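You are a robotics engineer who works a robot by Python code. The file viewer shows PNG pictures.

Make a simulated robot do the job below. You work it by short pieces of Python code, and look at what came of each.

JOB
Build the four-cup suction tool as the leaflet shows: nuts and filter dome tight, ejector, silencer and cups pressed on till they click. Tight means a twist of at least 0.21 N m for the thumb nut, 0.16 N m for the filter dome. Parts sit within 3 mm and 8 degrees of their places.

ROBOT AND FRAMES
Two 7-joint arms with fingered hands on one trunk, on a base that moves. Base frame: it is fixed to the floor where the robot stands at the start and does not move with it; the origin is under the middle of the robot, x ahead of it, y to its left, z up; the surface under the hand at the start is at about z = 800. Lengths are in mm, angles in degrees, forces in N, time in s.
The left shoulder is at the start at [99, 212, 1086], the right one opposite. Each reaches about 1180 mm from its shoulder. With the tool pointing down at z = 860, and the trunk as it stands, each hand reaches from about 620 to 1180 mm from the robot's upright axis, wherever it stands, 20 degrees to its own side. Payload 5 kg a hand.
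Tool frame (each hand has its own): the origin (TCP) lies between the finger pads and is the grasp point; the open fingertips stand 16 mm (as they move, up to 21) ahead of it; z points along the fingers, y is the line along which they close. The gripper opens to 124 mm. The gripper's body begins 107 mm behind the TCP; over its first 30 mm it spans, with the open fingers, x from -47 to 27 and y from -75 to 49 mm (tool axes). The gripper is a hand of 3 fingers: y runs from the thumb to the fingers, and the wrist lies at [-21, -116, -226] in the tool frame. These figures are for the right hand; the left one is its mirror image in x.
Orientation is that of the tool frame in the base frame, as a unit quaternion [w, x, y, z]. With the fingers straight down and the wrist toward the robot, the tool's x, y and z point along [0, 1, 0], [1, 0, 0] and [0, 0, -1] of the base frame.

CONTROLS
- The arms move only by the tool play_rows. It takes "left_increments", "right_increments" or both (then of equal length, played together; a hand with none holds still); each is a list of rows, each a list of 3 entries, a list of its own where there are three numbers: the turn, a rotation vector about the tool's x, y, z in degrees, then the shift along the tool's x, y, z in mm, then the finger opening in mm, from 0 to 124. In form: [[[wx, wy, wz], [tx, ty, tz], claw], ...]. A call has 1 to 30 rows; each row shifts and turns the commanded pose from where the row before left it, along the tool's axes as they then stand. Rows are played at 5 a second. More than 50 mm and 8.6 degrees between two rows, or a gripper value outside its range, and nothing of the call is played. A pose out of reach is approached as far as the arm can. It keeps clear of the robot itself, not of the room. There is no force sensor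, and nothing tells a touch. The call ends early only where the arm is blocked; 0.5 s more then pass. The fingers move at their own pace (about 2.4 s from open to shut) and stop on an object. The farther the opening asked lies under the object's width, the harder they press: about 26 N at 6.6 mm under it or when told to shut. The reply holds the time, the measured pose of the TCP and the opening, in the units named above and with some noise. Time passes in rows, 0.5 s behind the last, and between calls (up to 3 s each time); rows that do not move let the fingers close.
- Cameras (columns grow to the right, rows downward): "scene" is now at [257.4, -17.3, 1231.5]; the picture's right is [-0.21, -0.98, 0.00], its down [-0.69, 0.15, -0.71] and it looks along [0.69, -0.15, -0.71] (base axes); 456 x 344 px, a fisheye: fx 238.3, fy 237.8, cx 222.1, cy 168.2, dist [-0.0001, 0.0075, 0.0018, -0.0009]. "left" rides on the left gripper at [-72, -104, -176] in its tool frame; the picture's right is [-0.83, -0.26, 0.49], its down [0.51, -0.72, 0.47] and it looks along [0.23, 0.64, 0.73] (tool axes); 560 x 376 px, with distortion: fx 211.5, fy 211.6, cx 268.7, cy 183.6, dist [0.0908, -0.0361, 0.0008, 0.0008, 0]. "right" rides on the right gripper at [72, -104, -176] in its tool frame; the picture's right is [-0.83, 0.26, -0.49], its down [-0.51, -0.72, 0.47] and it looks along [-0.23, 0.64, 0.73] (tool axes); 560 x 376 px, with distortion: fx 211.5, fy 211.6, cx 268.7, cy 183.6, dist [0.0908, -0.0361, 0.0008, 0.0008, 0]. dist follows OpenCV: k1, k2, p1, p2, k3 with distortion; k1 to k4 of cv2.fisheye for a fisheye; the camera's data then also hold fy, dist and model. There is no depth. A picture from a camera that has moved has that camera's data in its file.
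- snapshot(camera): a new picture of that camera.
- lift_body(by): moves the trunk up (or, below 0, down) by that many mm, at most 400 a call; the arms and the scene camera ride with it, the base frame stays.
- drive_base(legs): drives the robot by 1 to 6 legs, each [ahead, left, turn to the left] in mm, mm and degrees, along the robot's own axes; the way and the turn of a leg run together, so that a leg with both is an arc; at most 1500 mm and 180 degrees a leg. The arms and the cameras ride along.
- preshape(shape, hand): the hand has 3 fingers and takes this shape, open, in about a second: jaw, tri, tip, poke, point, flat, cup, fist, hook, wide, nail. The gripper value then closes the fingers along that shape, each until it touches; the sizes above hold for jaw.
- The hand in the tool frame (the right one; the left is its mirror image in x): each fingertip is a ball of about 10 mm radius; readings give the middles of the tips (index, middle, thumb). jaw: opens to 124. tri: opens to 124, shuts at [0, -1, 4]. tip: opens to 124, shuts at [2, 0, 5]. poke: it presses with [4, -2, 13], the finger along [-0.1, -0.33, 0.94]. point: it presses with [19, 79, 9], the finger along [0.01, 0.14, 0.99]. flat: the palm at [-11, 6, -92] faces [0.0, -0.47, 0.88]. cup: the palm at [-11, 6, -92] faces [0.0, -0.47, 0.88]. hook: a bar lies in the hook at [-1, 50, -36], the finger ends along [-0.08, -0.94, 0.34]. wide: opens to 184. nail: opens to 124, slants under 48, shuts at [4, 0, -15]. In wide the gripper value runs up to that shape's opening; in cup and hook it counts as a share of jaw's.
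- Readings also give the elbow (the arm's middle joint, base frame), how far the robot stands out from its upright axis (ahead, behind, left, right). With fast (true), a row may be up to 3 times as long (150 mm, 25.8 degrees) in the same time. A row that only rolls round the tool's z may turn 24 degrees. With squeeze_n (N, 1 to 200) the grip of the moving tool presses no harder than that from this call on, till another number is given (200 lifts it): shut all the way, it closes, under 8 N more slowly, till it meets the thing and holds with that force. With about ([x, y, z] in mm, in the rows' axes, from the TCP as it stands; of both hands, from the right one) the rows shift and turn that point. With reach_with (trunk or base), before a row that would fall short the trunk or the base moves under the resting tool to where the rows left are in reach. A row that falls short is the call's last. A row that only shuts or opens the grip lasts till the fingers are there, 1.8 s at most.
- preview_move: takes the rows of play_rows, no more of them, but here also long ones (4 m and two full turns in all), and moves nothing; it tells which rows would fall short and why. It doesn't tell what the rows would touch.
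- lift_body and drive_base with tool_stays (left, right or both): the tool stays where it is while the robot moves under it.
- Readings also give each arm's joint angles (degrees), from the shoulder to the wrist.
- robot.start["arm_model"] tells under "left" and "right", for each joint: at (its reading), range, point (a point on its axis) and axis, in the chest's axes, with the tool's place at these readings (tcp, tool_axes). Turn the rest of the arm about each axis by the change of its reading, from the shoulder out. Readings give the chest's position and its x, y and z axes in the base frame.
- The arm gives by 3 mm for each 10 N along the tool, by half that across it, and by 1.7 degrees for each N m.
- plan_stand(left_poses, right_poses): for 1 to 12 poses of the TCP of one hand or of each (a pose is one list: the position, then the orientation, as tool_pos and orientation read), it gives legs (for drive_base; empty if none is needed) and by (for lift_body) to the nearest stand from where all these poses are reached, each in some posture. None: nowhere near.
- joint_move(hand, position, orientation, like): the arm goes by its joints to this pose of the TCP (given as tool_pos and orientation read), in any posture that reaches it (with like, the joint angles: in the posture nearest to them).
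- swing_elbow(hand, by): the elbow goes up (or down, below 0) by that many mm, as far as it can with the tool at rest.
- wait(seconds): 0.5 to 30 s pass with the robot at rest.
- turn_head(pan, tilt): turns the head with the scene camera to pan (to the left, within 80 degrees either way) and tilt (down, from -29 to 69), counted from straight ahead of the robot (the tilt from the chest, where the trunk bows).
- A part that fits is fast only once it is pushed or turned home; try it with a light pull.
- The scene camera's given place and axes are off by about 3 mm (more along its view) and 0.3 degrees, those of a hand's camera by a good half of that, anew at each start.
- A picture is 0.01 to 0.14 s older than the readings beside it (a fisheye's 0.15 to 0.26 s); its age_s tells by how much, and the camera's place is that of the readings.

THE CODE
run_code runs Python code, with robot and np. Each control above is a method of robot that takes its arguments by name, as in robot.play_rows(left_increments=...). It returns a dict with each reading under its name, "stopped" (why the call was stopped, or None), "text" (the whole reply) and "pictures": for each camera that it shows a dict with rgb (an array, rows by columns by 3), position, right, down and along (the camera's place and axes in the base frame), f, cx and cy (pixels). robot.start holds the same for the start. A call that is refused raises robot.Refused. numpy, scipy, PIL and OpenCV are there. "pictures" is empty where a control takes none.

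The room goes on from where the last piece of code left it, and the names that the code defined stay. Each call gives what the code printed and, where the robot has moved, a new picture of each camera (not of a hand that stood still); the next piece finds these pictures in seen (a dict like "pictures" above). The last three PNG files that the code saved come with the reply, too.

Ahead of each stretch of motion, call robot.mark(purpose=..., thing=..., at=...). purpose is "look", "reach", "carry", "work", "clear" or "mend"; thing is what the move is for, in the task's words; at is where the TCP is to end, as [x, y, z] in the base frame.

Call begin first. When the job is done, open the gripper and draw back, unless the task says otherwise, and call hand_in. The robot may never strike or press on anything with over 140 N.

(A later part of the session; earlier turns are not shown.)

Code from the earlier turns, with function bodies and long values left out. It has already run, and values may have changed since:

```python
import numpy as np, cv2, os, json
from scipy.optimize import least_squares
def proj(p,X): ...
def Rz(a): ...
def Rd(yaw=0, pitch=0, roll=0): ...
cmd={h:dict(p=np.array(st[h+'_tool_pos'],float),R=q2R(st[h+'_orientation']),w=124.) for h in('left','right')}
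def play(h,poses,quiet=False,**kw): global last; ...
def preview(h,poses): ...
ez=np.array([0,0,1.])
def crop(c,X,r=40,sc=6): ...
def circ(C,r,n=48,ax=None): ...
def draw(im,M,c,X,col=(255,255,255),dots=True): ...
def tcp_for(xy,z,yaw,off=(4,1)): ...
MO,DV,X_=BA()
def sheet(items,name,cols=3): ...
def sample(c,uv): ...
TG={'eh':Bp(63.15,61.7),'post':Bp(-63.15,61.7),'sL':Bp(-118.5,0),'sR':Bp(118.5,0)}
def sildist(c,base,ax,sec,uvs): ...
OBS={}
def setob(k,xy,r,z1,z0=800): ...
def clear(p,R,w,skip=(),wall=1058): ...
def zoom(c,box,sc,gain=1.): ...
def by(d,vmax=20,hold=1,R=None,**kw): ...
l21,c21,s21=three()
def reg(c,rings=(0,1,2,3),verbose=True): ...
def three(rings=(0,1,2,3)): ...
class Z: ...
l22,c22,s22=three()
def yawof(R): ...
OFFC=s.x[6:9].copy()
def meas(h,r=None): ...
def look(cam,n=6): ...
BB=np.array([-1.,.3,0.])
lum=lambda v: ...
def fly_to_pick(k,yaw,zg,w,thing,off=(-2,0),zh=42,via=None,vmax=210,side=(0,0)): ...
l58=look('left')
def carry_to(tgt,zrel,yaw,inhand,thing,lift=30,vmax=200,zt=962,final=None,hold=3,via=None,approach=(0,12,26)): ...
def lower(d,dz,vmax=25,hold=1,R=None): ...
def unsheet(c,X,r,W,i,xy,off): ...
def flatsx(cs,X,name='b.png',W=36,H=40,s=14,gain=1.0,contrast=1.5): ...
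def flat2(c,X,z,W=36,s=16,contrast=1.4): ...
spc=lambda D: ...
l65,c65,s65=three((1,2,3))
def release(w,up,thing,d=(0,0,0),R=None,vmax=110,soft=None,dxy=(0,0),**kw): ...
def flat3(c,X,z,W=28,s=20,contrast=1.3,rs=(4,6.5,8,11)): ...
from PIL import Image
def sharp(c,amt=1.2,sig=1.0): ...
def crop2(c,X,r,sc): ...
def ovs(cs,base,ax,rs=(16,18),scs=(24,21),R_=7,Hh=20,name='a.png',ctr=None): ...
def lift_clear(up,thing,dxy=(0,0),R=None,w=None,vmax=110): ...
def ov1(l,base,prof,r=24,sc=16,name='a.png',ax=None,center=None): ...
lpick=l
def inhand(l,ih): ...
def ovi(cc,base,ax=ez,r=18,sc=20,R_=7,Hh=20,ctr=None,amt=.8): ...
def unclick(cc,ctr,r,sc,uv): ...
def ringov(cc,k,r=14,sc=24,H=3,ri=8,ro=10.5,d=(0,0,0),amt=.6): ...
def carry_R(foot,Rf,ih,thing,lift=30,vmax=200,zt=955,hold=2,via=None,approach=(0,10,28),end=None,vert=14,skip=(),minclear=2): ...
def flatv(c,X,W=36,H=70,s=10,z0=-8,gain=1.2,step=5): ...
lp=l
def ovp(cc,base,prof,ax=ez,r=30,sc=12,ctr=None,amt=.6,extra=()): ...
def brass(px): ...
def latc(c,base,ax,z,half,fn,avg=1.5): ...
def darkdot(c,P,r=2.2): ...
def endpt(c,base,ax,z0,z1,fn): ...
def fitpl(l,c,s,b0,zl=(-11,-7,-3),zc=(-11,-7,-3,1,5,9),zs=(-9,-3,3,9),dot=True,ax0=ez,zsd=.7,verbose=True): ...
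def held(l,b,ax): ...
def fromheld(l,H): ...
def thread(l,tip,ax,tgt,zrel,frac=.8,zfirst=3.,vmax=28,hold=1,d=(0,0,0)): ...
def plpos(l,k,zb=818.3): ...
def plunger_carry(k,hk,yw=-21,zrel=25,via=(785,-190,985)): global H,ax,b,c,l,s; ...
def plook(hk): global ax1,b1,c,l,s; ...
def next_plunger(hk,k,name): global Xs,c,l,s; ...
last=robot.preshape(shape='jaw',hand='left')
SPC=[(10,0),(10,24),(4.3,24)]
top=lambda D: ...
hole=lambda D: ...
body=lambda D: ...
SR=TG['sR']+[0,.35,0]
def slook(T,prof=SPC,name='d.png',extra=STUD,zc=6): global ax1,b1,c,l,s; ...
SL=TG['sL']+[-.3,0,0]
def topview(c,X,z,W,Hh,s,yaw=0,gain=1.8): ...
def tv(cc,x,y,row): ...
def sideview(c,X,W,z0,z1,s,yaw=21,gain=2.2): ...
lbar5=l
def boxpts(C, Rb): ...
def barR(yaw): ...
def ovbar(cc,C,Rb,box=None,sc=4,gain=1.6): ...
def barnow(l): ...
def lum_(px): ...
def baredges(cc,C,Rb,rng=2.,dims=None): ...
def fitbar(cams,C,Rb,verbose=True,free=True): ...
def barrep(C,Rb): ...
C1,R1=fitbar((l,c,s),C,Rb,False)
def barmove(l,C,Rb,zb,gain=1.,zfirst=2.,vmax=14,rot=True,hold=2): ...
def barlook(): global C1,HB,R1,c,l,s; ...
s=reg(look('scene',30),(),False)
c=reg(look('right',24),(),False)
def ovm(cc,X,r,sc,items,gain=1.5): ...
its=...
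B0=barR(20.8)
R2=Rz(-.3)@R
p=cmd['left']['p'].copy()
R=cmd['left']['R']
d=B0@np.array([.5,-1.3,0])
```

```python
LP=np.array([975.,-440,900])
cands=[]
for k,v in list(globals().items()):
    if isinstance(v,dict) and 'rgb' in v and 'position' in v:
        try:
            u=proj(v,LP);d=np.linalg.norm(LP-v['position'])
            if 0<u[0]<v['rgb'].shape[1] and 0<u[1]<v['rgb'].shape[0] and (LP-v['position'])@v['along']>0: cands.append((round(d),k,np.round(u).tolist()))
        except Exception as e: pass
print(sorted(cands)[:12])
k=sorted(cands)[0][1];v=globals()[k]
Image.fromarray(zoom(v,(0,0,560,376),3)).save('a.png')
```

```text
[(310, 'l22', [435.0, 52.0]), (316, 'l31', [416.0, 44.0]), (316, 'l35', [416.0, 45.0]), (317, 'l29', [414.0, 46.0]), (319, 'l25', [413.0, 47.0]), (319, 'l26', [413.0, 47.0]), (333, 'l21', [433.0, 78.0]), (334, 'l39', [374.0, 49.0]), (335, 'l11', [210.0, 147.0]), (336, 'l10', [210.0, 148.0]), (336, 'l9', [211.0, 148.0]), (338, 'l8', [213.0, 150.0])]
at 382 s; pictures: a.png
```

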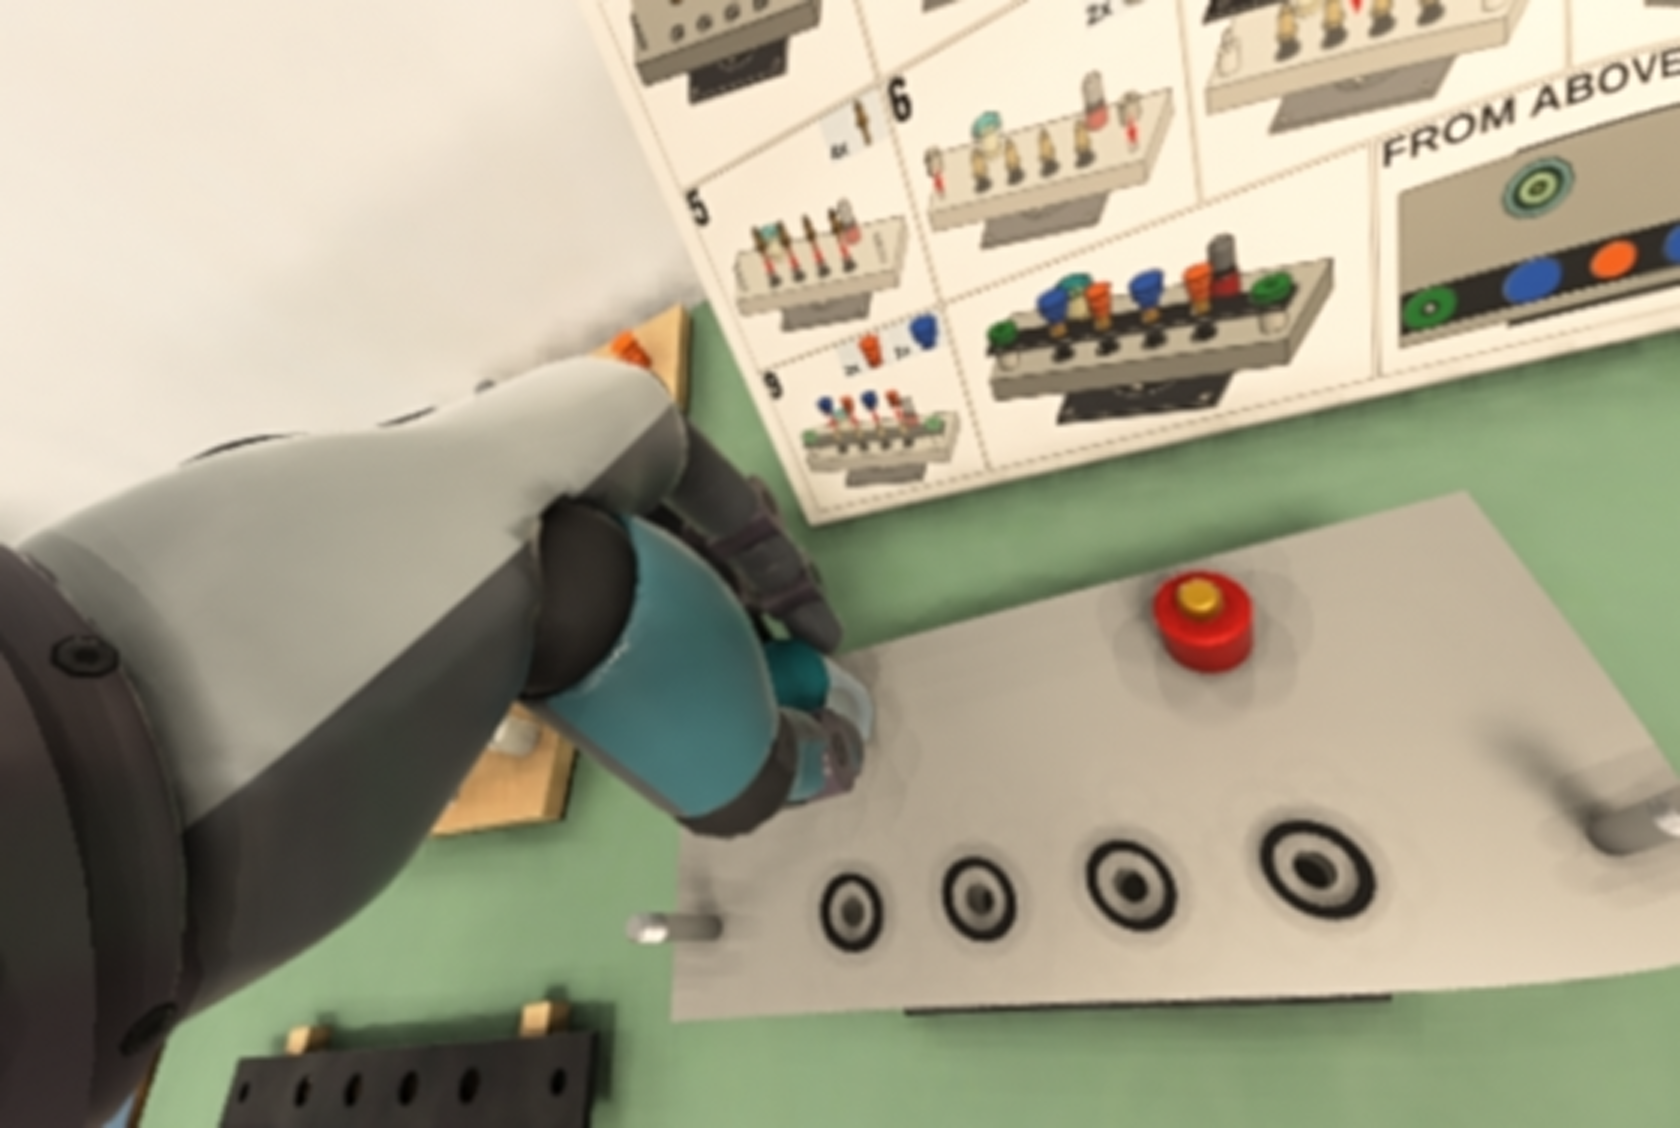

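```python
ims=[zoom(sharp(l22,.8),(320,65,460,150),12,1.1)]
sheet(ims,'a.png',1)
sheet([zoom(sharp(c,.8),(195,0,290,65),16,1.1)],'b.png',1)
v=l21;sheet([zoom(sharp(v,.8),(300,0,560,120),7,1.1)],'d.png',1)
```

```text
at 382 s; pictures: a.png, b.png, d.png
```

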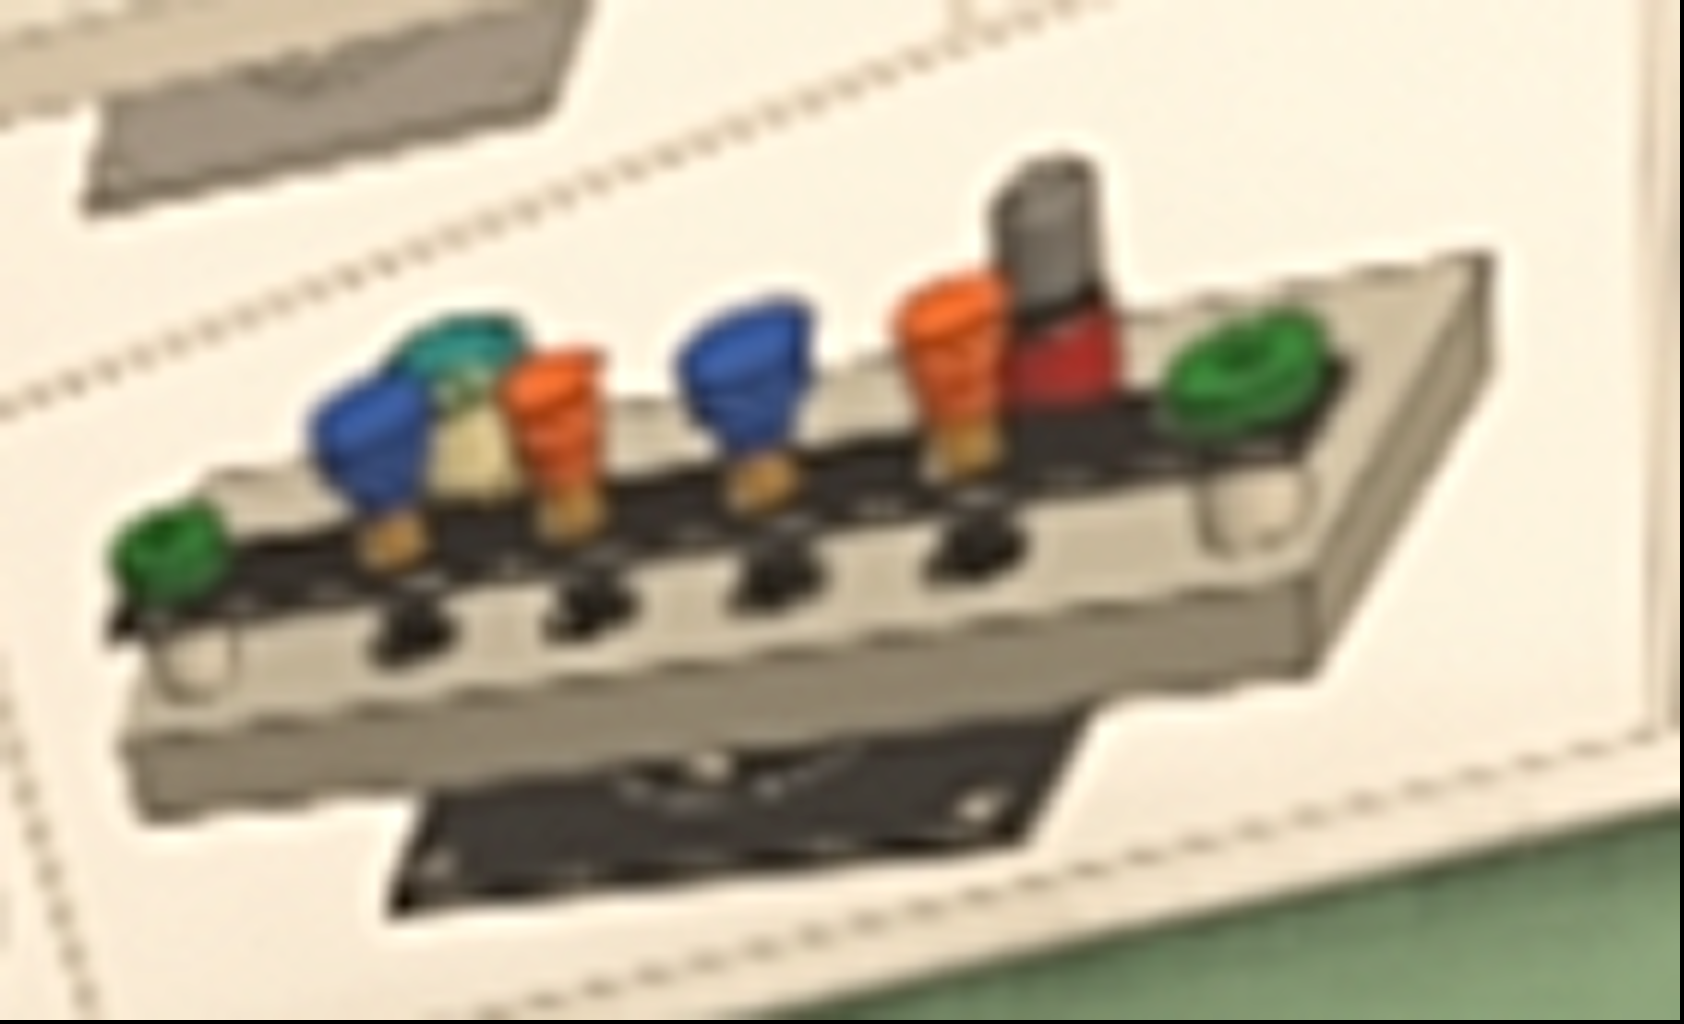

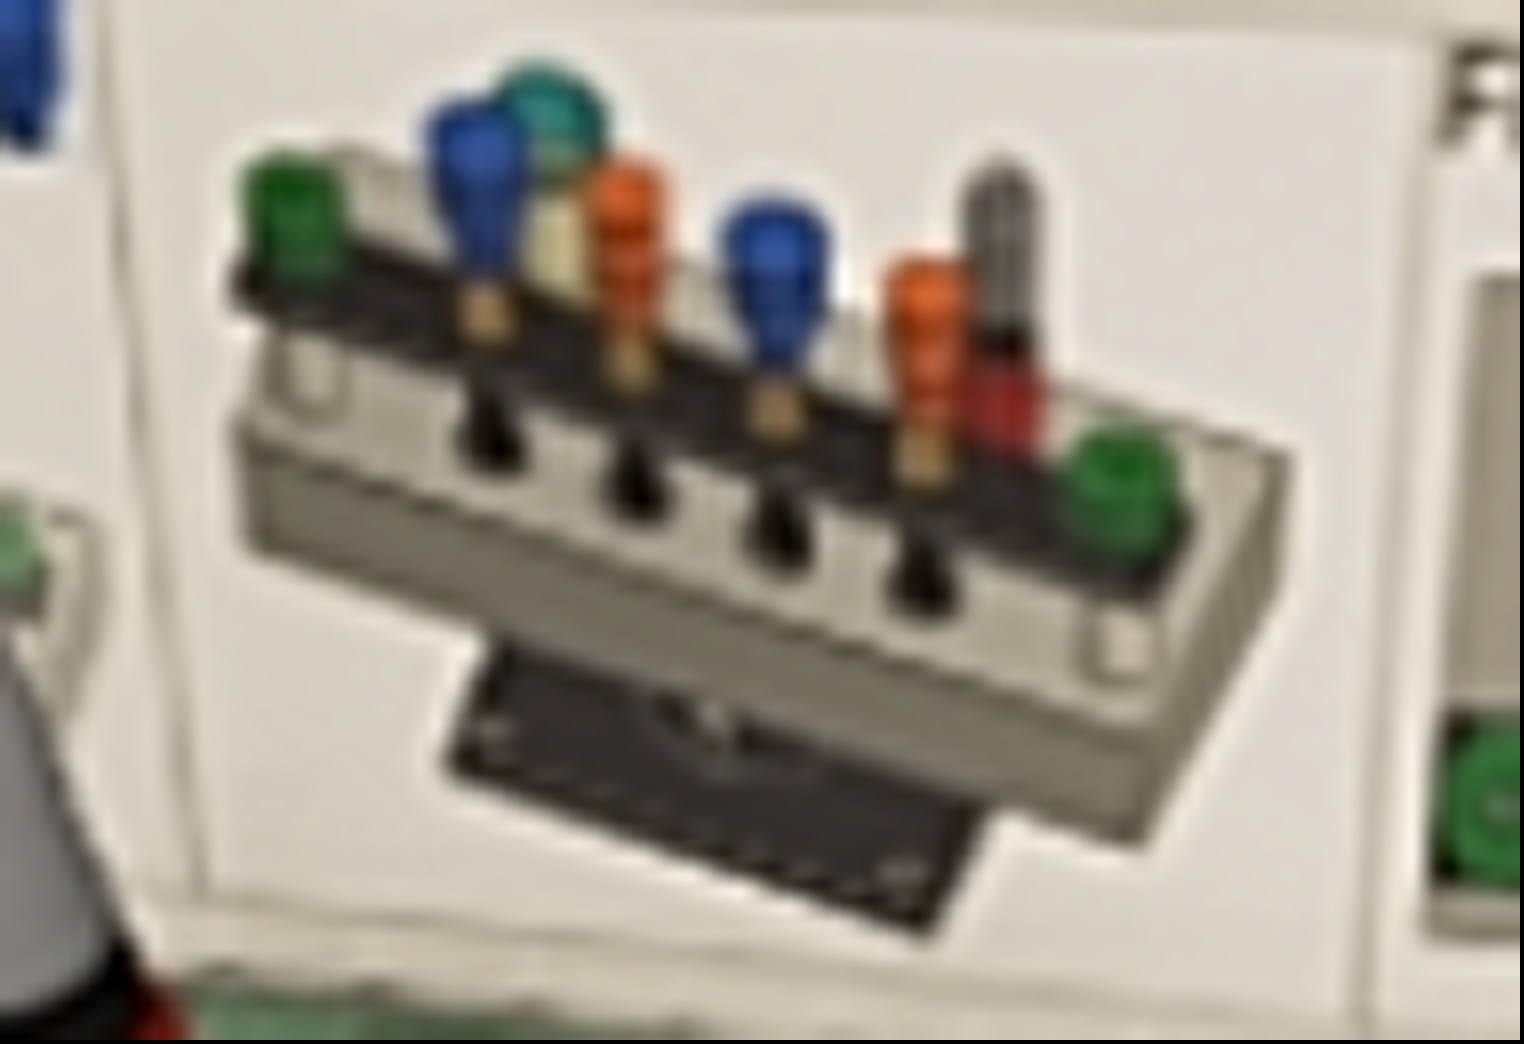

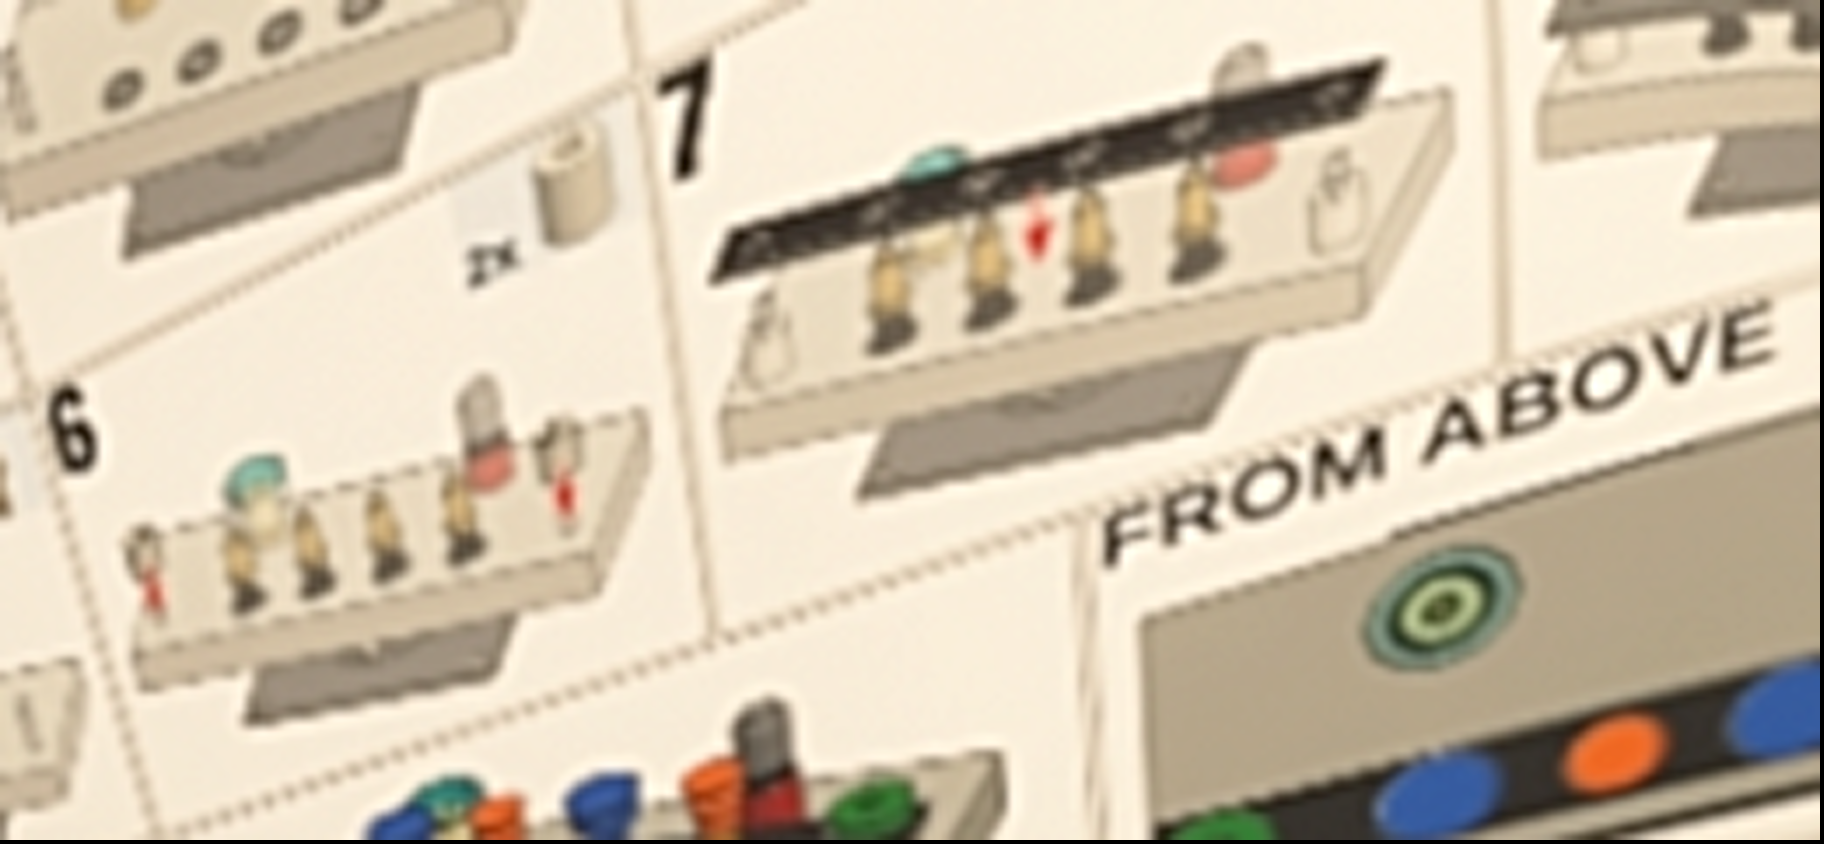

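```python
l=reg(look('left',24),(),False);c=reg(look('right',24),(),False);s=reg(look('scene',24),(),False)
C1,R1=fitbar((l,c,s),C1,R1);barrep(C1,R1)
def blobedges(cc,X,rmax=7.5):
    u0=proj(cc,X);out=[]
    for a in np.linspace(0,2*np.pi,24,endpoint=False):
        n=np.array([np.cos(a),np.sin(a)]);xs=np.arange(0,rmax+3,.05);g=lum_(sample(cc,u0+xs[:,None]*n));bg=np.median(g[-20:]);
        if bg>70 or g[-20:].std()>4: continue
        j=np.where(g>bg+.5*(g[:int(len(xs)*.5)].max()-bg)*.8)[0]
        if len(j): out.append(u0+n*xs[j[-1]])
    return np.array(out)
res={}
for nm,T,uu in(('L',SL,-118.3),('R',SR,118.3)):
    E=[(cc,blobedges(cc,T+[0,0,39.3],rm)) for cc,rm in((l,7. if nm=='R' else 5),(c,5))]
    def f(x): return np.concatenate([sildist(cc,T+[x[0],x[1],0],ez,[(x[2],37.3),(x[2]-.4,x[3])],e)/.3 for cc,e in E]+[[(x[3]-41.3)/.3]])
    so=least_squares(f,[0,0,4,41.3],loss='soft_l1');res[nm]=T+[so.x[0],so.x[1],0]
    print(nm,'stud rel ref (u,v)',np.round(B0.T@np.r_[so.x[:2],0],2),'r,top',np.round(so.x[2:],2),[len(e) for _,e in E],np.round(np.abs(so.fun).mean()*.3,2),'hole-stud',np.round(B0.T@(C1+R1@[uu,0,0]-res[nm]),2))
ims=[]
for cc in(l,c):
    for nm,uu in(('L',-118.3),('R',118.3)):
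        im,M=crop(cc,res[nm]+[0,0,39],10,24);im=np.clip(255*(im/255.)**(1/2.),0,255).astype(np.uint8)
        draw(im,M,cc,circ(C1+R1@[uu,0,0],4.5,30),(255,255,0));draw(im,M,cc,circ(res[nm]+[0,0,41.3],3.6,30),(255,0,255));ims.append(im)
sheet(ims,'a.png',4)
```

```text
n [70, 60, 74] rms 0.12 dx [0.0, 0.04, -0.01, 0.0, -0.0, -0.02, 0.58, 0.66, 0.24] sd [0.19, 0.24, 0.29, 0.32, 0.75, 0.09, 0.54, 0.35, 0.49]
L bottom of hole rel. stud (u,v,z) [-0.28, 0.18, 31.36]
R bottom of hole rel. stud (u,v,z) [-0.46, -0.57, 31.51]
centre [-0.59, -0.29, 37.45] rot about u,v,z [0.15, -0.04, -0.08]
L stud rel ref (u,v) [ 0.9 -0.3  0. ] r,top [ 4.1 42.1] [24, 15] 0.22 hole-stud [-1.2  0.5 37.4]
R stud rel ref (u,v) [ 0.2 -0.7  0. ] r,top [ 4.1 41.9] [24, 21] 0.32 hole-stud [-0.6  0.1 37.5]
at 382 s; pictures: a.png
```

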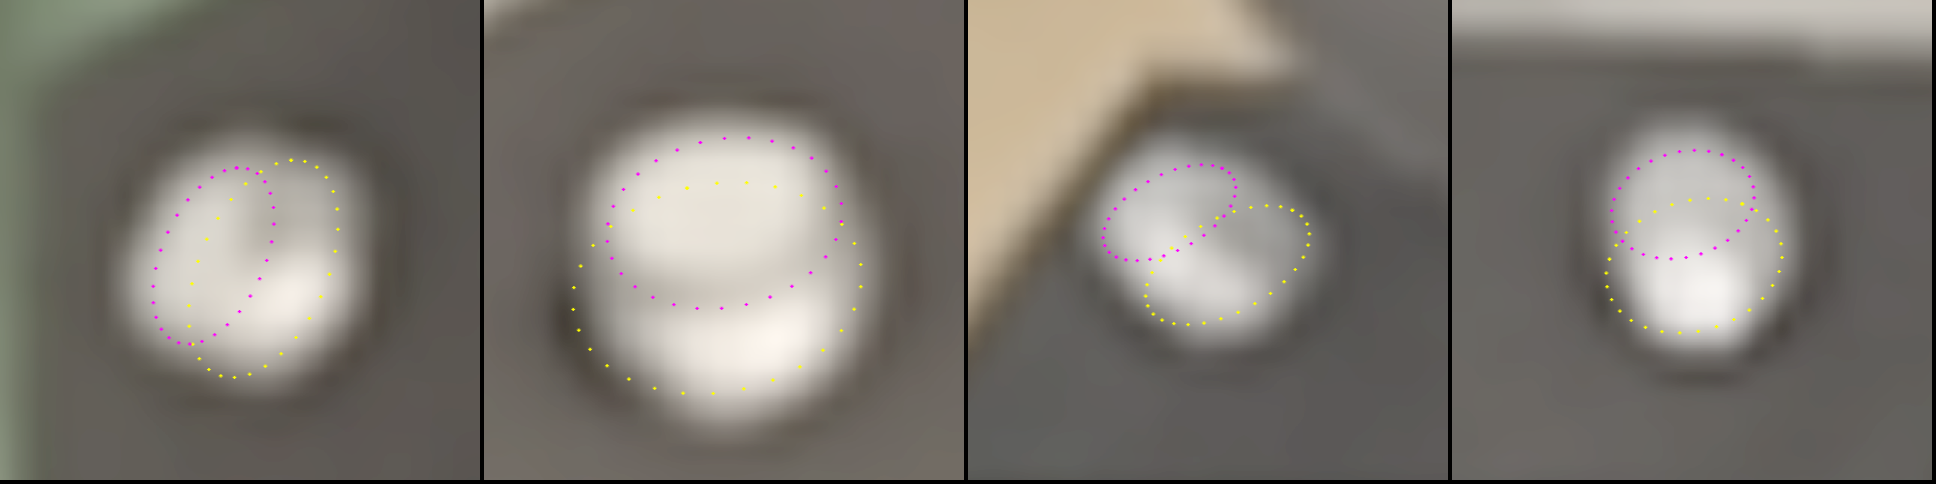

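```python
p=cmd['left']['p'].copy();R=cmd['left']['R'];d=B0@np.array([.7,0,0])
play('left',[(p+[0,0,2.9],R,0),(p+d+[0,0,2.9],R,0),(p+d+[0,0,2.6],R,0),(p+d+[0,0,1.2],R,0),(p+d+[0,0,-.3],R,0)],quiet=True)
barlook()
```

```text
tcp [731.36, -381.8, 903.73] tcp-cmd [-0.8 -1.1 -0.1]
rigid:
L bottom of hole rel. stud (u,v,z) [1.06, -0.87, 28.65]
R bottom of hole rel. stud (u,v,z) [0.88, -1.13, 27.34]
centre [0.79, -1.09, 34.01] rot about u,v,z [0.1, 0.32, 0.04]
n [70, 55, 66] rms 0.19 dx [0.04, -0.46, 0.05, -0.26, 0.05, 0.01, 0.59, 0.83, -0.01] sd [0.19, 0.25, 0.28, 0.32, 0.75, 0.09, 0.52, 0.32, 0.36]
L bottom of hole rel. stud (u,v,z) [1.53, -1.03, 28.23]
R bottom of hole rel. stud (u,v,z) [1.35, -1.26, 27.85]
centre [1.24, -1.22, 34.06] rot about u,v,z [-0.04, 0.09, 0.05]
[[-9.0, 22.1, 5.2], [14.3, 22.4, 4.8], [-1.3, -23.6, 3.2]]
at 384 s; pictures: scene, a.png
```

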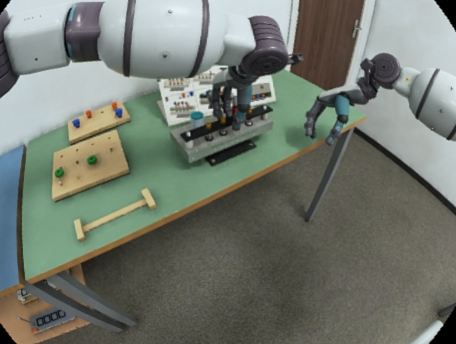

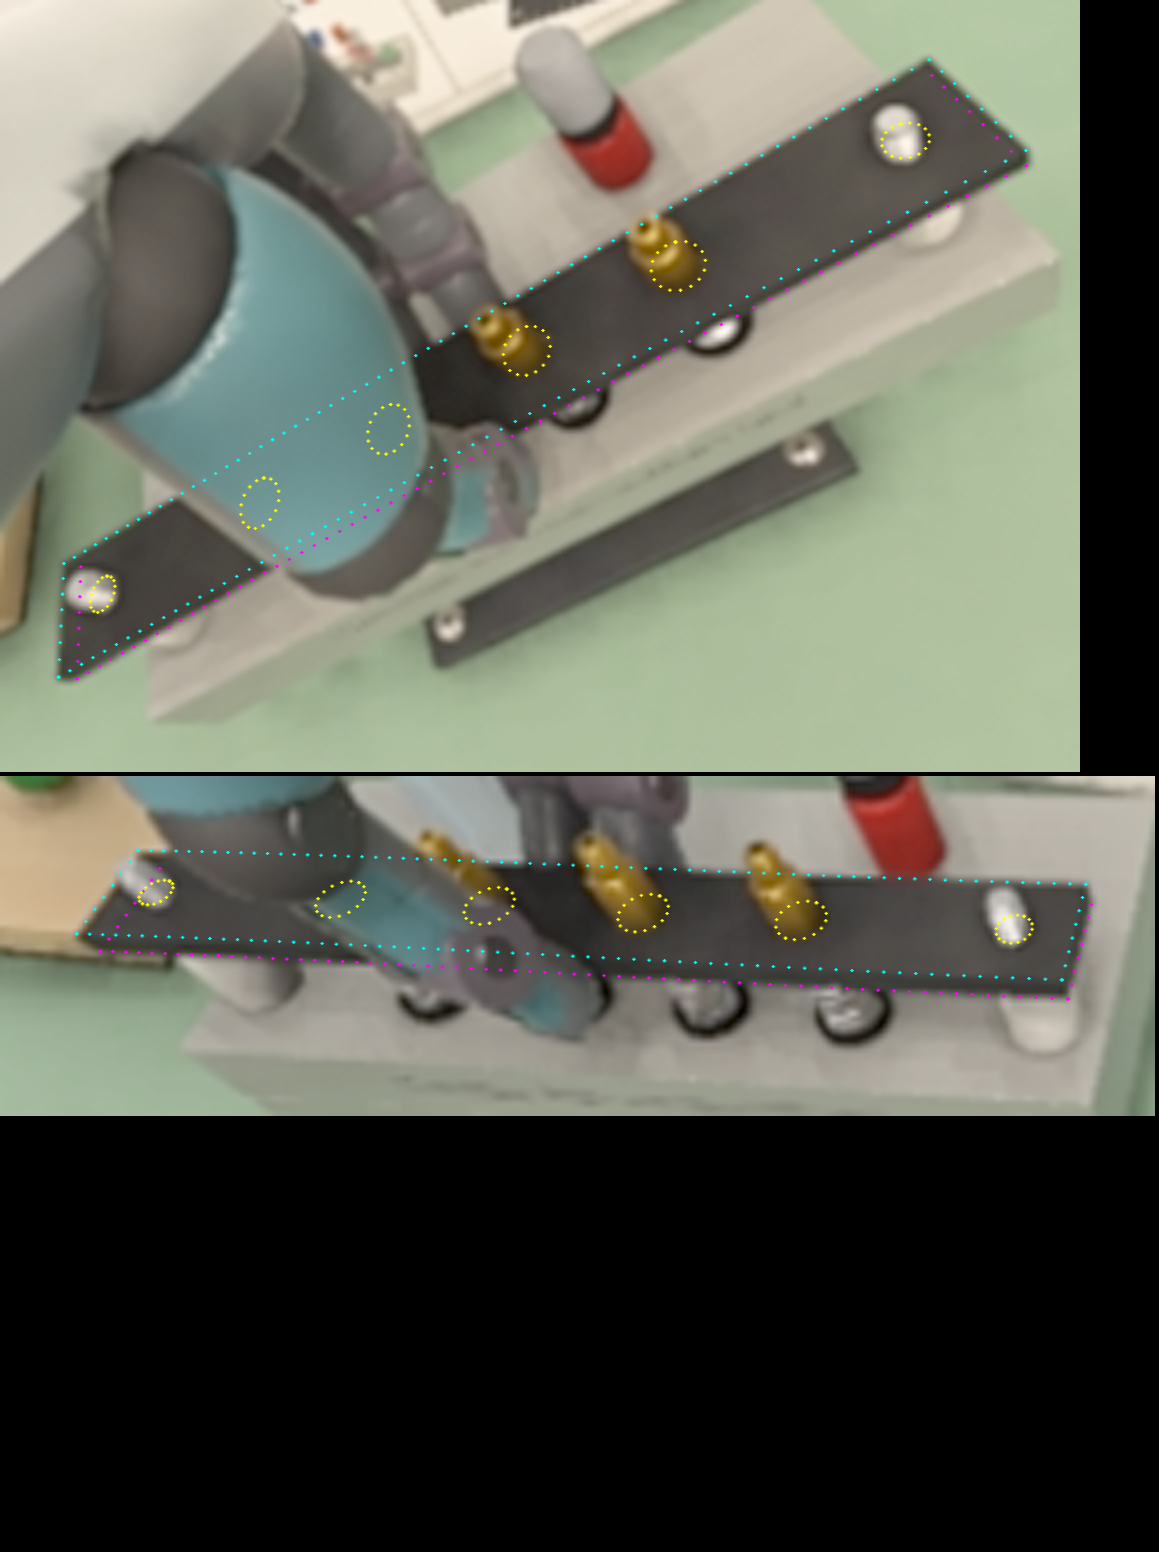

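```python
robot.mark(purpose='carry',thing='black bar',at=[731,-381,899])
by(B0@np.array([-.2,.2,0])+[0,0,-5.2],vmax=10,hold=1)
barlook()
```

```text
t=385.1 rows 6 pos [ 731.8 -381.6  900.4] read-cmd [-0.5 -1.1  1.8] rot [0.12, 0.18, -0.2] w 25.2 None J [142, 10, -104, 99, 69, -88, 110]
tcp [731.14, -380.82, 900.48] tcp-cmd [-1.1 -0.3  1.8]
rigid:
L bottom of hole rel. stud (u,v,z) [0.07, -0.65, 25.23]
R bottom of hole rel. stud (u,v,z) [-0.11, -1.03, 24.26]
centre [-0.2, -0.94, 30.76] rot about u,v,z [0.22, 0.24, 0.01]
n [68, 52, 60] rms 0.11 dx [0.12, -0.14, -0.07, -0.23, 0.0, -0.06, 1.2, 1.01, -0.03] sd [0.18, 0.25, 0.27, 0.32, 0.75, 0.08, 0.51, 0.32, 0.36]
L bottom of hole rel. stud (u,v,z) [0.27, -0.46, 24.72]
R bottom of hole rel. stud (u,v,z) [0.09, -1.11, 24.63]
centre [-0.03, -0.88, 30.69] rot about u,v,z [0.14, 0.02, -0.06]
[[-9.0, 22.1, 5.2], [14.3, 22.4, 4.8], [-1.3, -23.6, 3.2]]
at 385 s; pictures: scene, left, a.png
```

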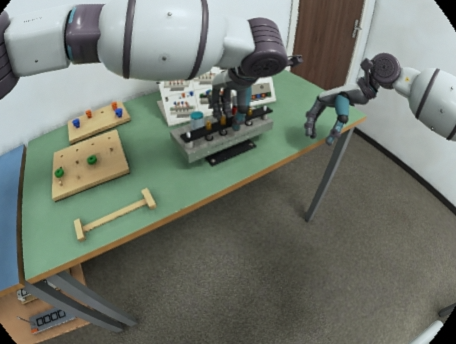

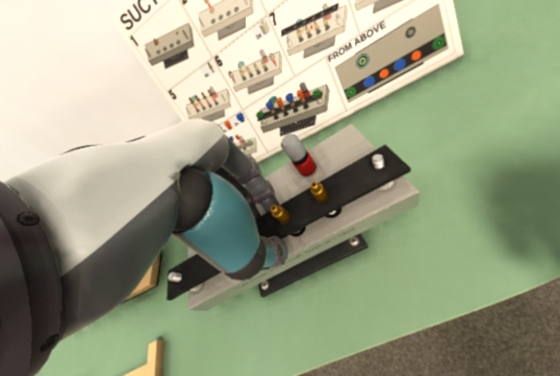

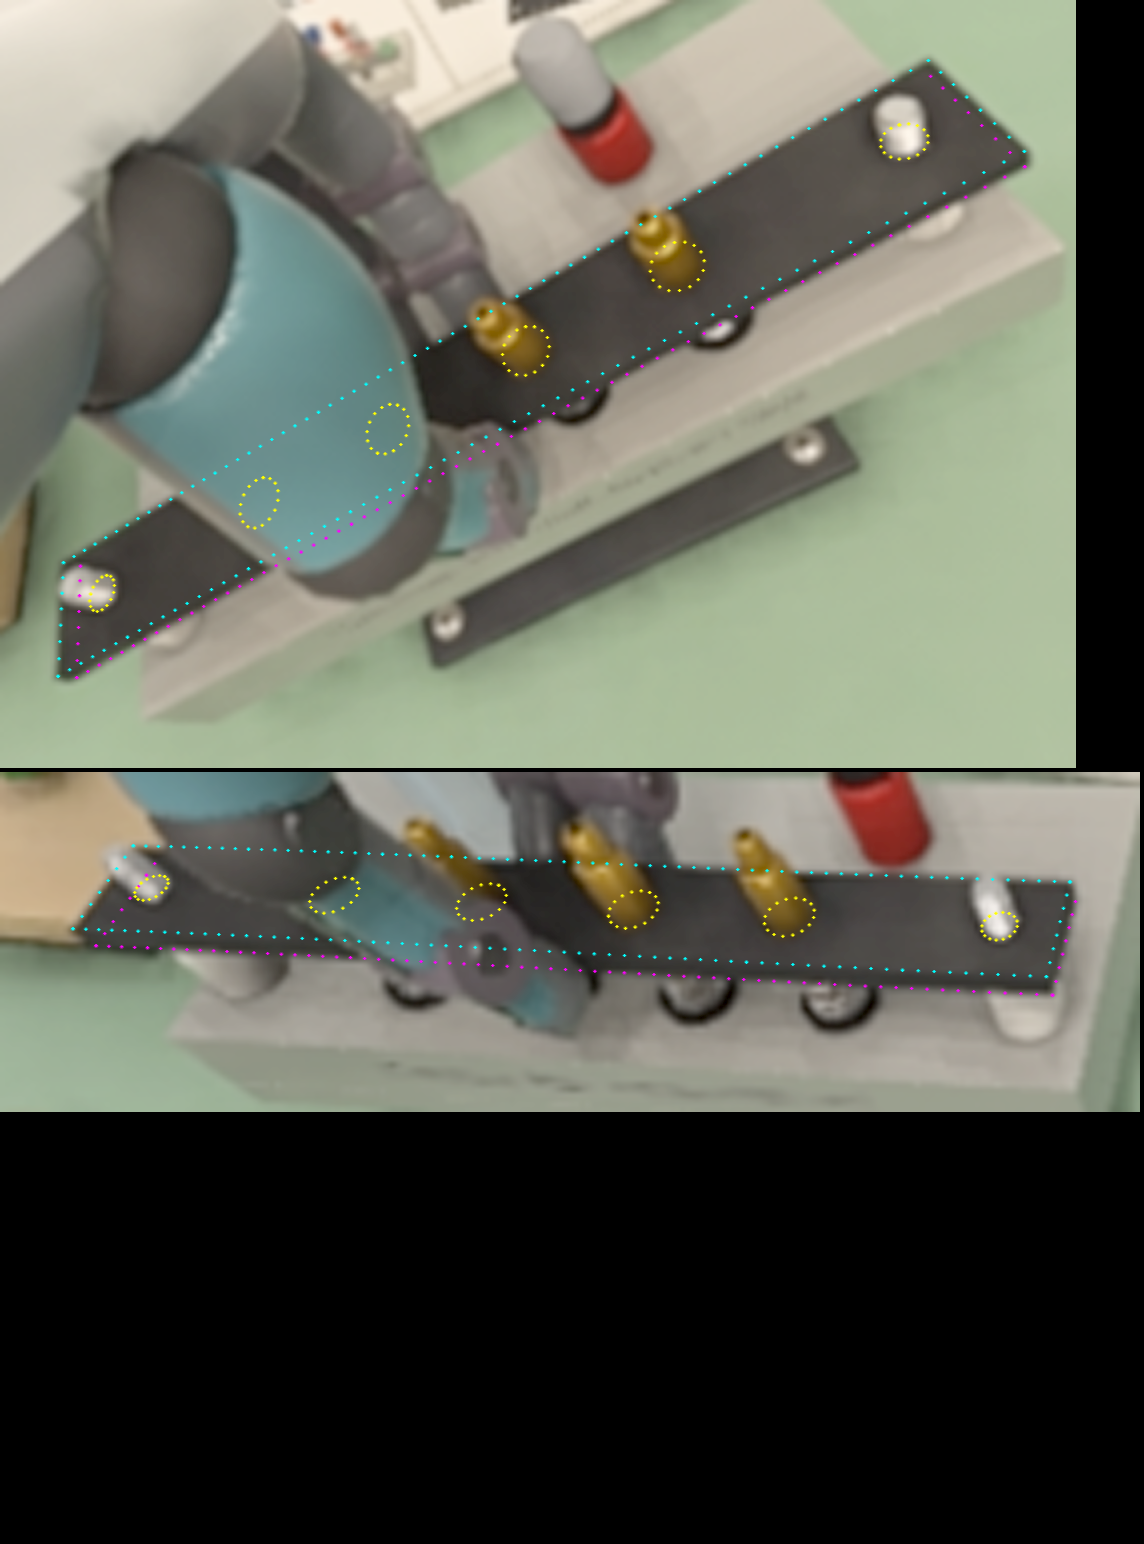

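```python
ims=[]
for cc,k in((l58,'nutR'),(l58,'nutL'),(lp,'nutR'),(lbar5,'nutR'),(c65,'nutR')):
    X=np.r_[X_[k][:2],818.];d=X-cc['position'];print(k,np.round(d),'elev',np.degrees(np.arctan2(-d[2]-10,np.hypot(*d[:2]))).round())
    ims.append(flatv(sharp(cc,.6),X,W=48,H=60,s=8,z0=-20))
sheet(ims,'a.png',5)
NUT=[(17.5,15.5),(17.5,5),(4,15.5)]
sheet([ovp(cc,np.r_[X_[k][:2],818.],NUT,r=32,sc=10) for cc,k in((l58,'nutR'),(lp,'nutR'),(lpick,'nutL'))],'b.png',3)
```

```text
nutR [  24.  153. -197.] elev 50.0
nutL [  -8.  255. -197.] elev 36.0
nutR [  14.   65. -254.] elev 75.0
nutR [ 256.  187. -179.] elev 28.0
nutR [ 121.  669. -271.] elev 21.0
at 385 s; pictures: a.png, b.png
```

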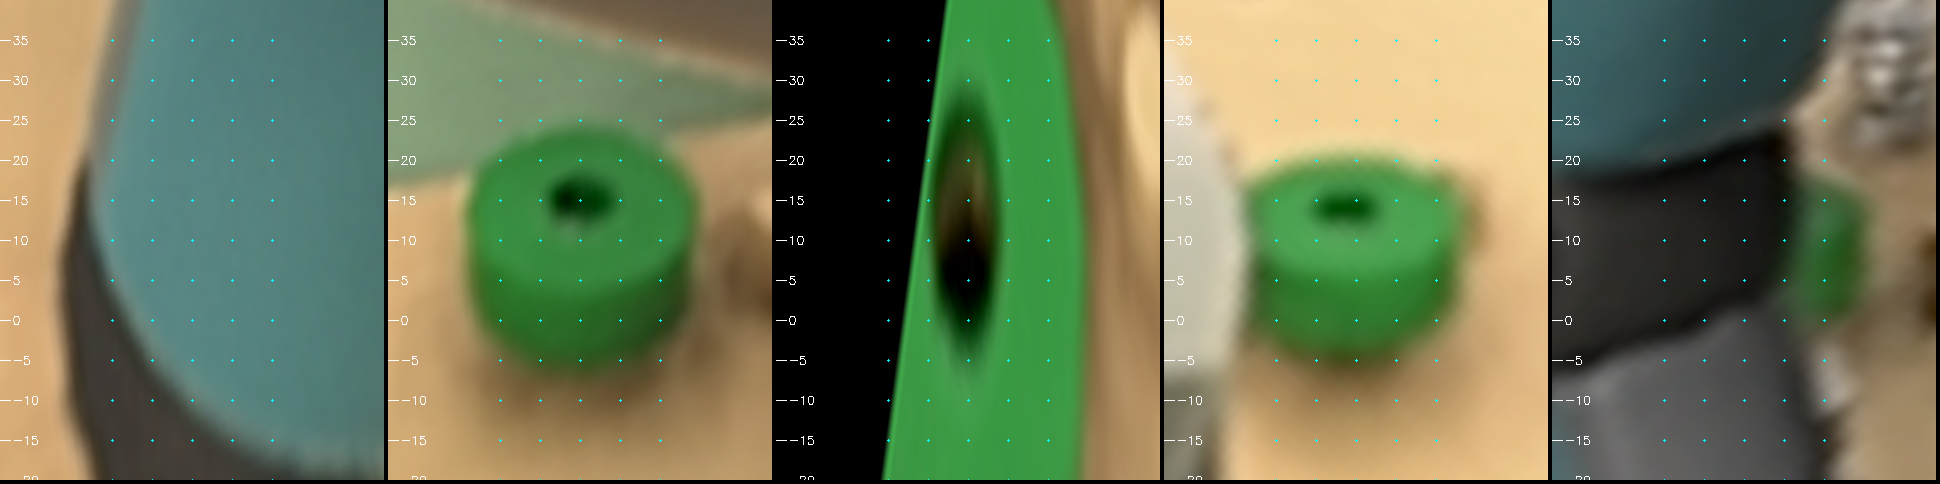

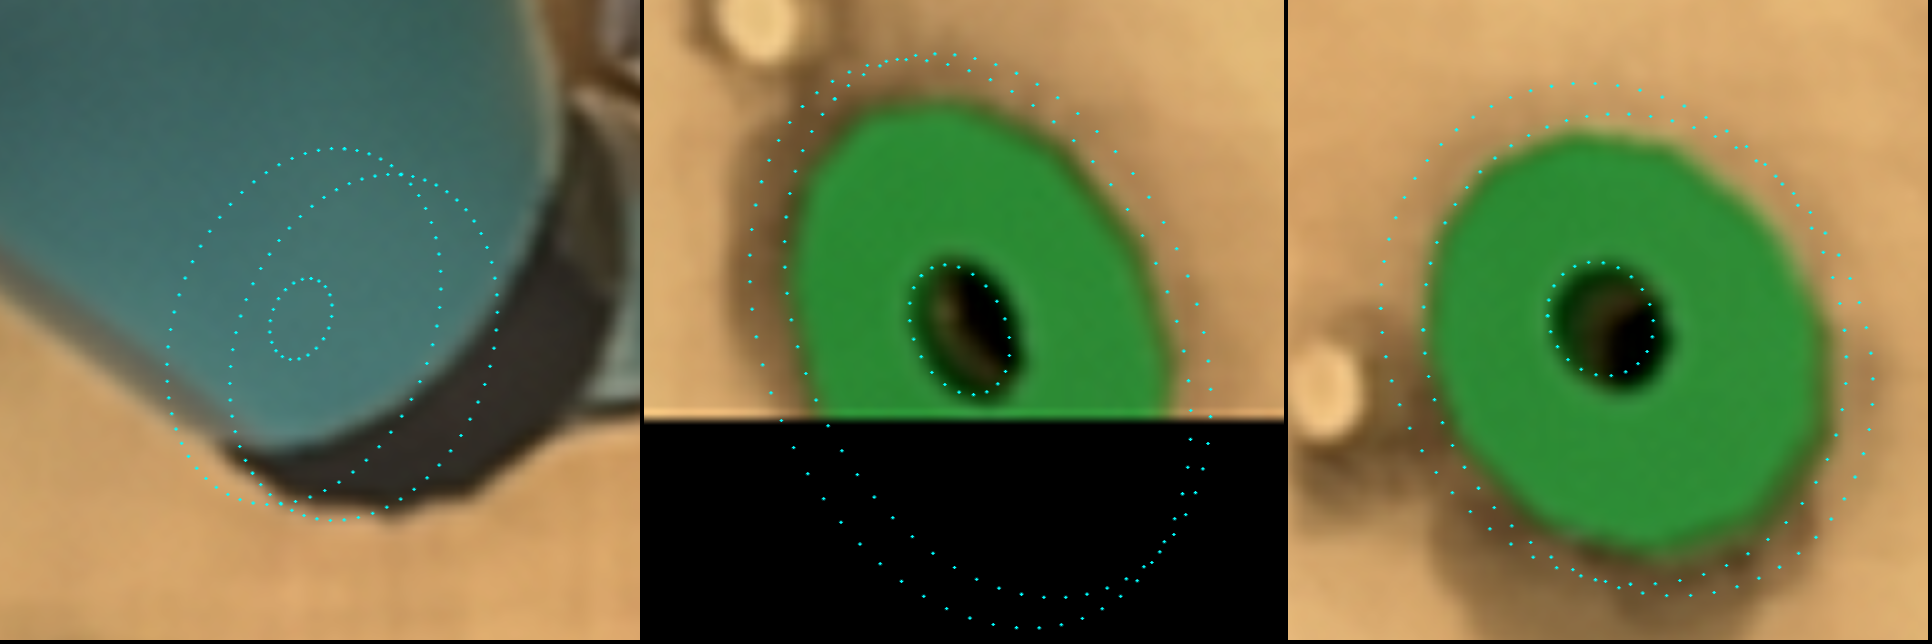

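```python
pr,Rr_=meas('right');print('right',pr,round(yawof(Rr_),1),last['right_width'],np.round(pr+np.array(last['right_fingertips'])@Rr_.T).tolist())
for k in('nutL','nutR'): setob(k,X_[k],14.5,833.3)
O=dict(OBS)
for k in('h1','h2','h3','h4'): setob(k,TG[k],5.7,911.5);setob(k+'t',TG[k],3.8,921.7)
for k in('sL','sR'):
    for z in(918,925):
        print(k,z,[(y,)+clear(tcp_for(TG[k],z,y,(4.5,0)),Rd(y),33,('sL','sR','spL','spR')) for y in range(-200,91,15)])
def rolltest(T,z,y0,y1):
    p=cmd['left']['p'];R=cmd['left']['R'];poses=[(p+[0,0,50],R,33),(tcp_for(T,950,yawof(R),(4.5,0)),R,33)]
    for y in np.linspace(yawof(R),y0,3)[1:]: poses.append((tcp_for(T,z,y,(4.5,0)),Rd(y),33))
    for y in np.arange(y0,y1-1,-15)[1:]: poses.append((tcp_for(T,z,y,(4.5,0)),Rd(y),33))
    print('from',y0,'rows 5.. are',y0-15,'...');print(preview('left',poses)[:700])
rolltest(TG['sR'],922,50,-190);rolltest(TG['sL'],922,75,-195)
```

```text
right [ 657.  -612.6  877.3] 14.4 50.7 [[686.0, -596.0, 867.0], [688.0, -615.0, 855.0], [623.0, -621.0, 886.0]]
sL 918 [(-200, 27.2, 'domeB'), (-185, 30.5, 'domeB'), (-170, 36.2, 'domeB'), (-155, 33.7, 'h1'), (-140, 26.3, 'h1'), (-125, 19.2, 'h1'), (-110, 11.0, 'h1t'), (-95, 2.4, 'h1t'), (-80, 0.6, 'h1t'), (-65, 3.4, 'h1t'), (-50, -0.2, 'h1t'), (-35, 5.3, 'h1t'), (-20, 14.5, 'h1'), (-5, 18.6, 'domeB'), (10, 20.4, 'domeB'), (25, 26.3, 'domeB'), (40, 32.4, 'h1'), (55, 25.5, 'h1'), (70, 18.5, 'h1t'), (85, 11.7, 'h1t')]
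sL 925 [(-200, 30.6, 'domeB'), (-185, 33.6, 'domeB'), (-170, 38.7, 'domeB'), (-155, 34.5, 'h1'), (-140, 27.2, 'h1'), (-125, 20.5, 'h1'), (-110, 12.7, 'h1t'), (-95, 6.3, 'h1t'), (-80, 5.0, 'h1t'), (-65, 7.2, 'h1t'), (-50, 4.5, 'h1t'), (-35, 8.1, 'h1t'), (-20, 15.6, 'h1t'), (-5, 22.6, 'h1'), (10, 24.8, 'domeB'), (25, 29.4, 'domeB'), (40, 33.5, 'h1'), (55, 26.9, 'h1'), (70, 20.1, 'h1t'), (85, 14.3, 'h1t')]
sR 918 [(-200, 14.5, 'h4'), (-185, 21.5, 'h4'), (-170, 28.9, 'h4'), (-155, 33.9, 'ejB'), (-140, 28.3, 'ejB'), (-125, 25.5, 'h4'), (-110, 18.5, 'h4t'), (-95, 11.7, 'h4t'), (-80, 8.2, 'h4t'), (-65, 9.7, 'h4t'), (-50, 15.4, 'h4t'), (-35, 23.3, 'h4t'), (-20, 31.3, 'h4'), (-5, 38.3, 'h4'), (10, 34.2, 'ejB'), (25, 23.8, 'ejB'), (40, 16.4, 'ejB'), (55, 15.2, 'ejB'), (70, 11.0, 'h4t'), (85, 2.4, 'h4t')]
sR 925 [(-200, 15.6, 'h4t'), (-185, 22.6, 'h4'), (-170, 29.8, 'h4'), (-155, 35.9, 'ejB'), (-140, 30.5, 'ejB'), (-125, 26.9, 'h4'), (-110, 20.1, 'h4t'), (-95, 14.3, 'h4t'), (-80, 11.5, 'h4t'), (-65, 12.9, 'h4t'), (-50, 17.9, 'h4t'), (-35, 25.0, 'h4t'), (-20, 32.5, 'h4'), (-5, 39.3, 'h4'), (10, 35.4, 'ejB'), (25, 26.3, 'ejB'), (40, 20.3, 'ejB'), (55, 19.4, 'ejB'), (70, 12.7, 'h4t'), (85, 6.3, 'h4t')]
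from 50 rows 5.. are 35 ...
left hand would fall short: row 19, 20 (row 19: joint 2, 6 at its end (1 is at the shoulder); short by 2.0 mm and 15.0 degrees; no clear posture reaches the last pose from here; it does with the base 71.0 mm ahead and -71.0 to the left; it does with the tool turned by [-5.0, -30.0, 0.0] degrees about the base axes; with reach_with the robot looks for a place from which the rows are in reach)
left fingertips at the last pose, as now bent (base frame): [[752.0, -474.0, 917.0], [747.0, -498.0, 917.0], [796.0, -490.0, 919.0]]
from 75 rows 5.. are 60 ...
every row is in reach
left fingertips at the last pose, as now bent (base frame): [[669.0, -251.0, 917.0], [663.0, -274.0, 917.0], [712.0, -270.0, 919.0]]
at 385 s; pictures: scene
```

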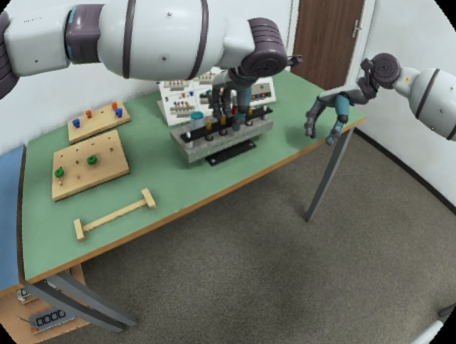

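```python
print([k for k in dir(Z) if not k.startswith('_')])
print(BB,OFFC,X_)
l,c,s=three(())
sheet([l['rgb'],c['rgb'],s['rgb']],'a.png',3)
```

```text
['L', 'P', 'R', 'S']
[-1.   0.3  0. ] [ 2.1 -0.2 -0.1] {'bigBR': array([896.1, -39.5, 819.1]), 'bigFR': array([ 696.8, -101.4,  818. ]), 'blL': array([958.7, 122.1, 846.3]), 'blR': array([973.1, -41.3, 846.9]), 'dome': array([1041.1,   28. ,  857.8]), 'eh': array([ 811.6, -416.8,  868. ]), 'ej': array([1034.8,   40.5,  847.2]), 'filt': array([946.4,  61.5, 842. ]), 'kBL': array([ 764.1, -223.5,  868.5]), 'kBR': array([ 861.5, -474.6,  867.3]), 'kFL': array([ 660.5, -263. ,  867.9]), 'kFR': array([ 756.1, -515.5,  867.5]), 'nutL': array([713.1, 113.8, 833.2]), 'nutR': array([745.4,  12.2, 833.6]), 'orL': array([1011.8,   86. ,  845.8]), 'orR': array([1034.2,  -14.2,  846.2]), 'r1': array([ 708.5, -321.4,  869.8]), 'r2': array([ 723.6, -360.7,  869.8]), 'r3': array([ 738.6, -399.5,  869.5]), 'r4': array([ 753.5, -438.9,  869.5]), 'smallBL': array([1020. ,  187.4,  817.5]), 'smallBR': array([1100.7,  -26.8,  818.9]), 'smallFL': array([880.5, 132.1, 815.6]), 'smallFR': array([961.1, -80.2, 817.1]), 'spc1': array([692.4, -14. , 841.9]), 'spc2': array([732.6, -63.8, 842.3]), 'sil': array([1010.1,  149.6,  850.5]), 'pl1': array([803.7, 138.4, 870.3]), 'pl2': array([820.1,  85.6, 870.6]), 'pl3': array([836.4,  32.6, 871. ]), 'pl4': array([852. , -20.4, 871.3]), 'sp_a': array([776.7,  72.5, 837.1]), 'sp_b': array([778.8, -25.9, 837.8]), 'sp_c': array([695.5,  35.5, 838.1]), 'sp_d': array([673.6,  76.6, 836.4]), 'pg_a': array([754.7,  66.3, 827.5]), 'pg_b': array([789.1, -39.7, 825.8]), 'pg_c': array([689.7,  46.2, 828.4]), 'pg_d': array([673.9,  99.3, 826.2]), 'pg_nL': array([738.5, 118.9, 827.9]), 'pg_nR': array([771.5,  11.6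, 825.4])}
tcp [731.15, -380.8, 900.48] tcp-cmd [-1.1 -0.3  1.8]
at 385 s; pictures: a.png
```

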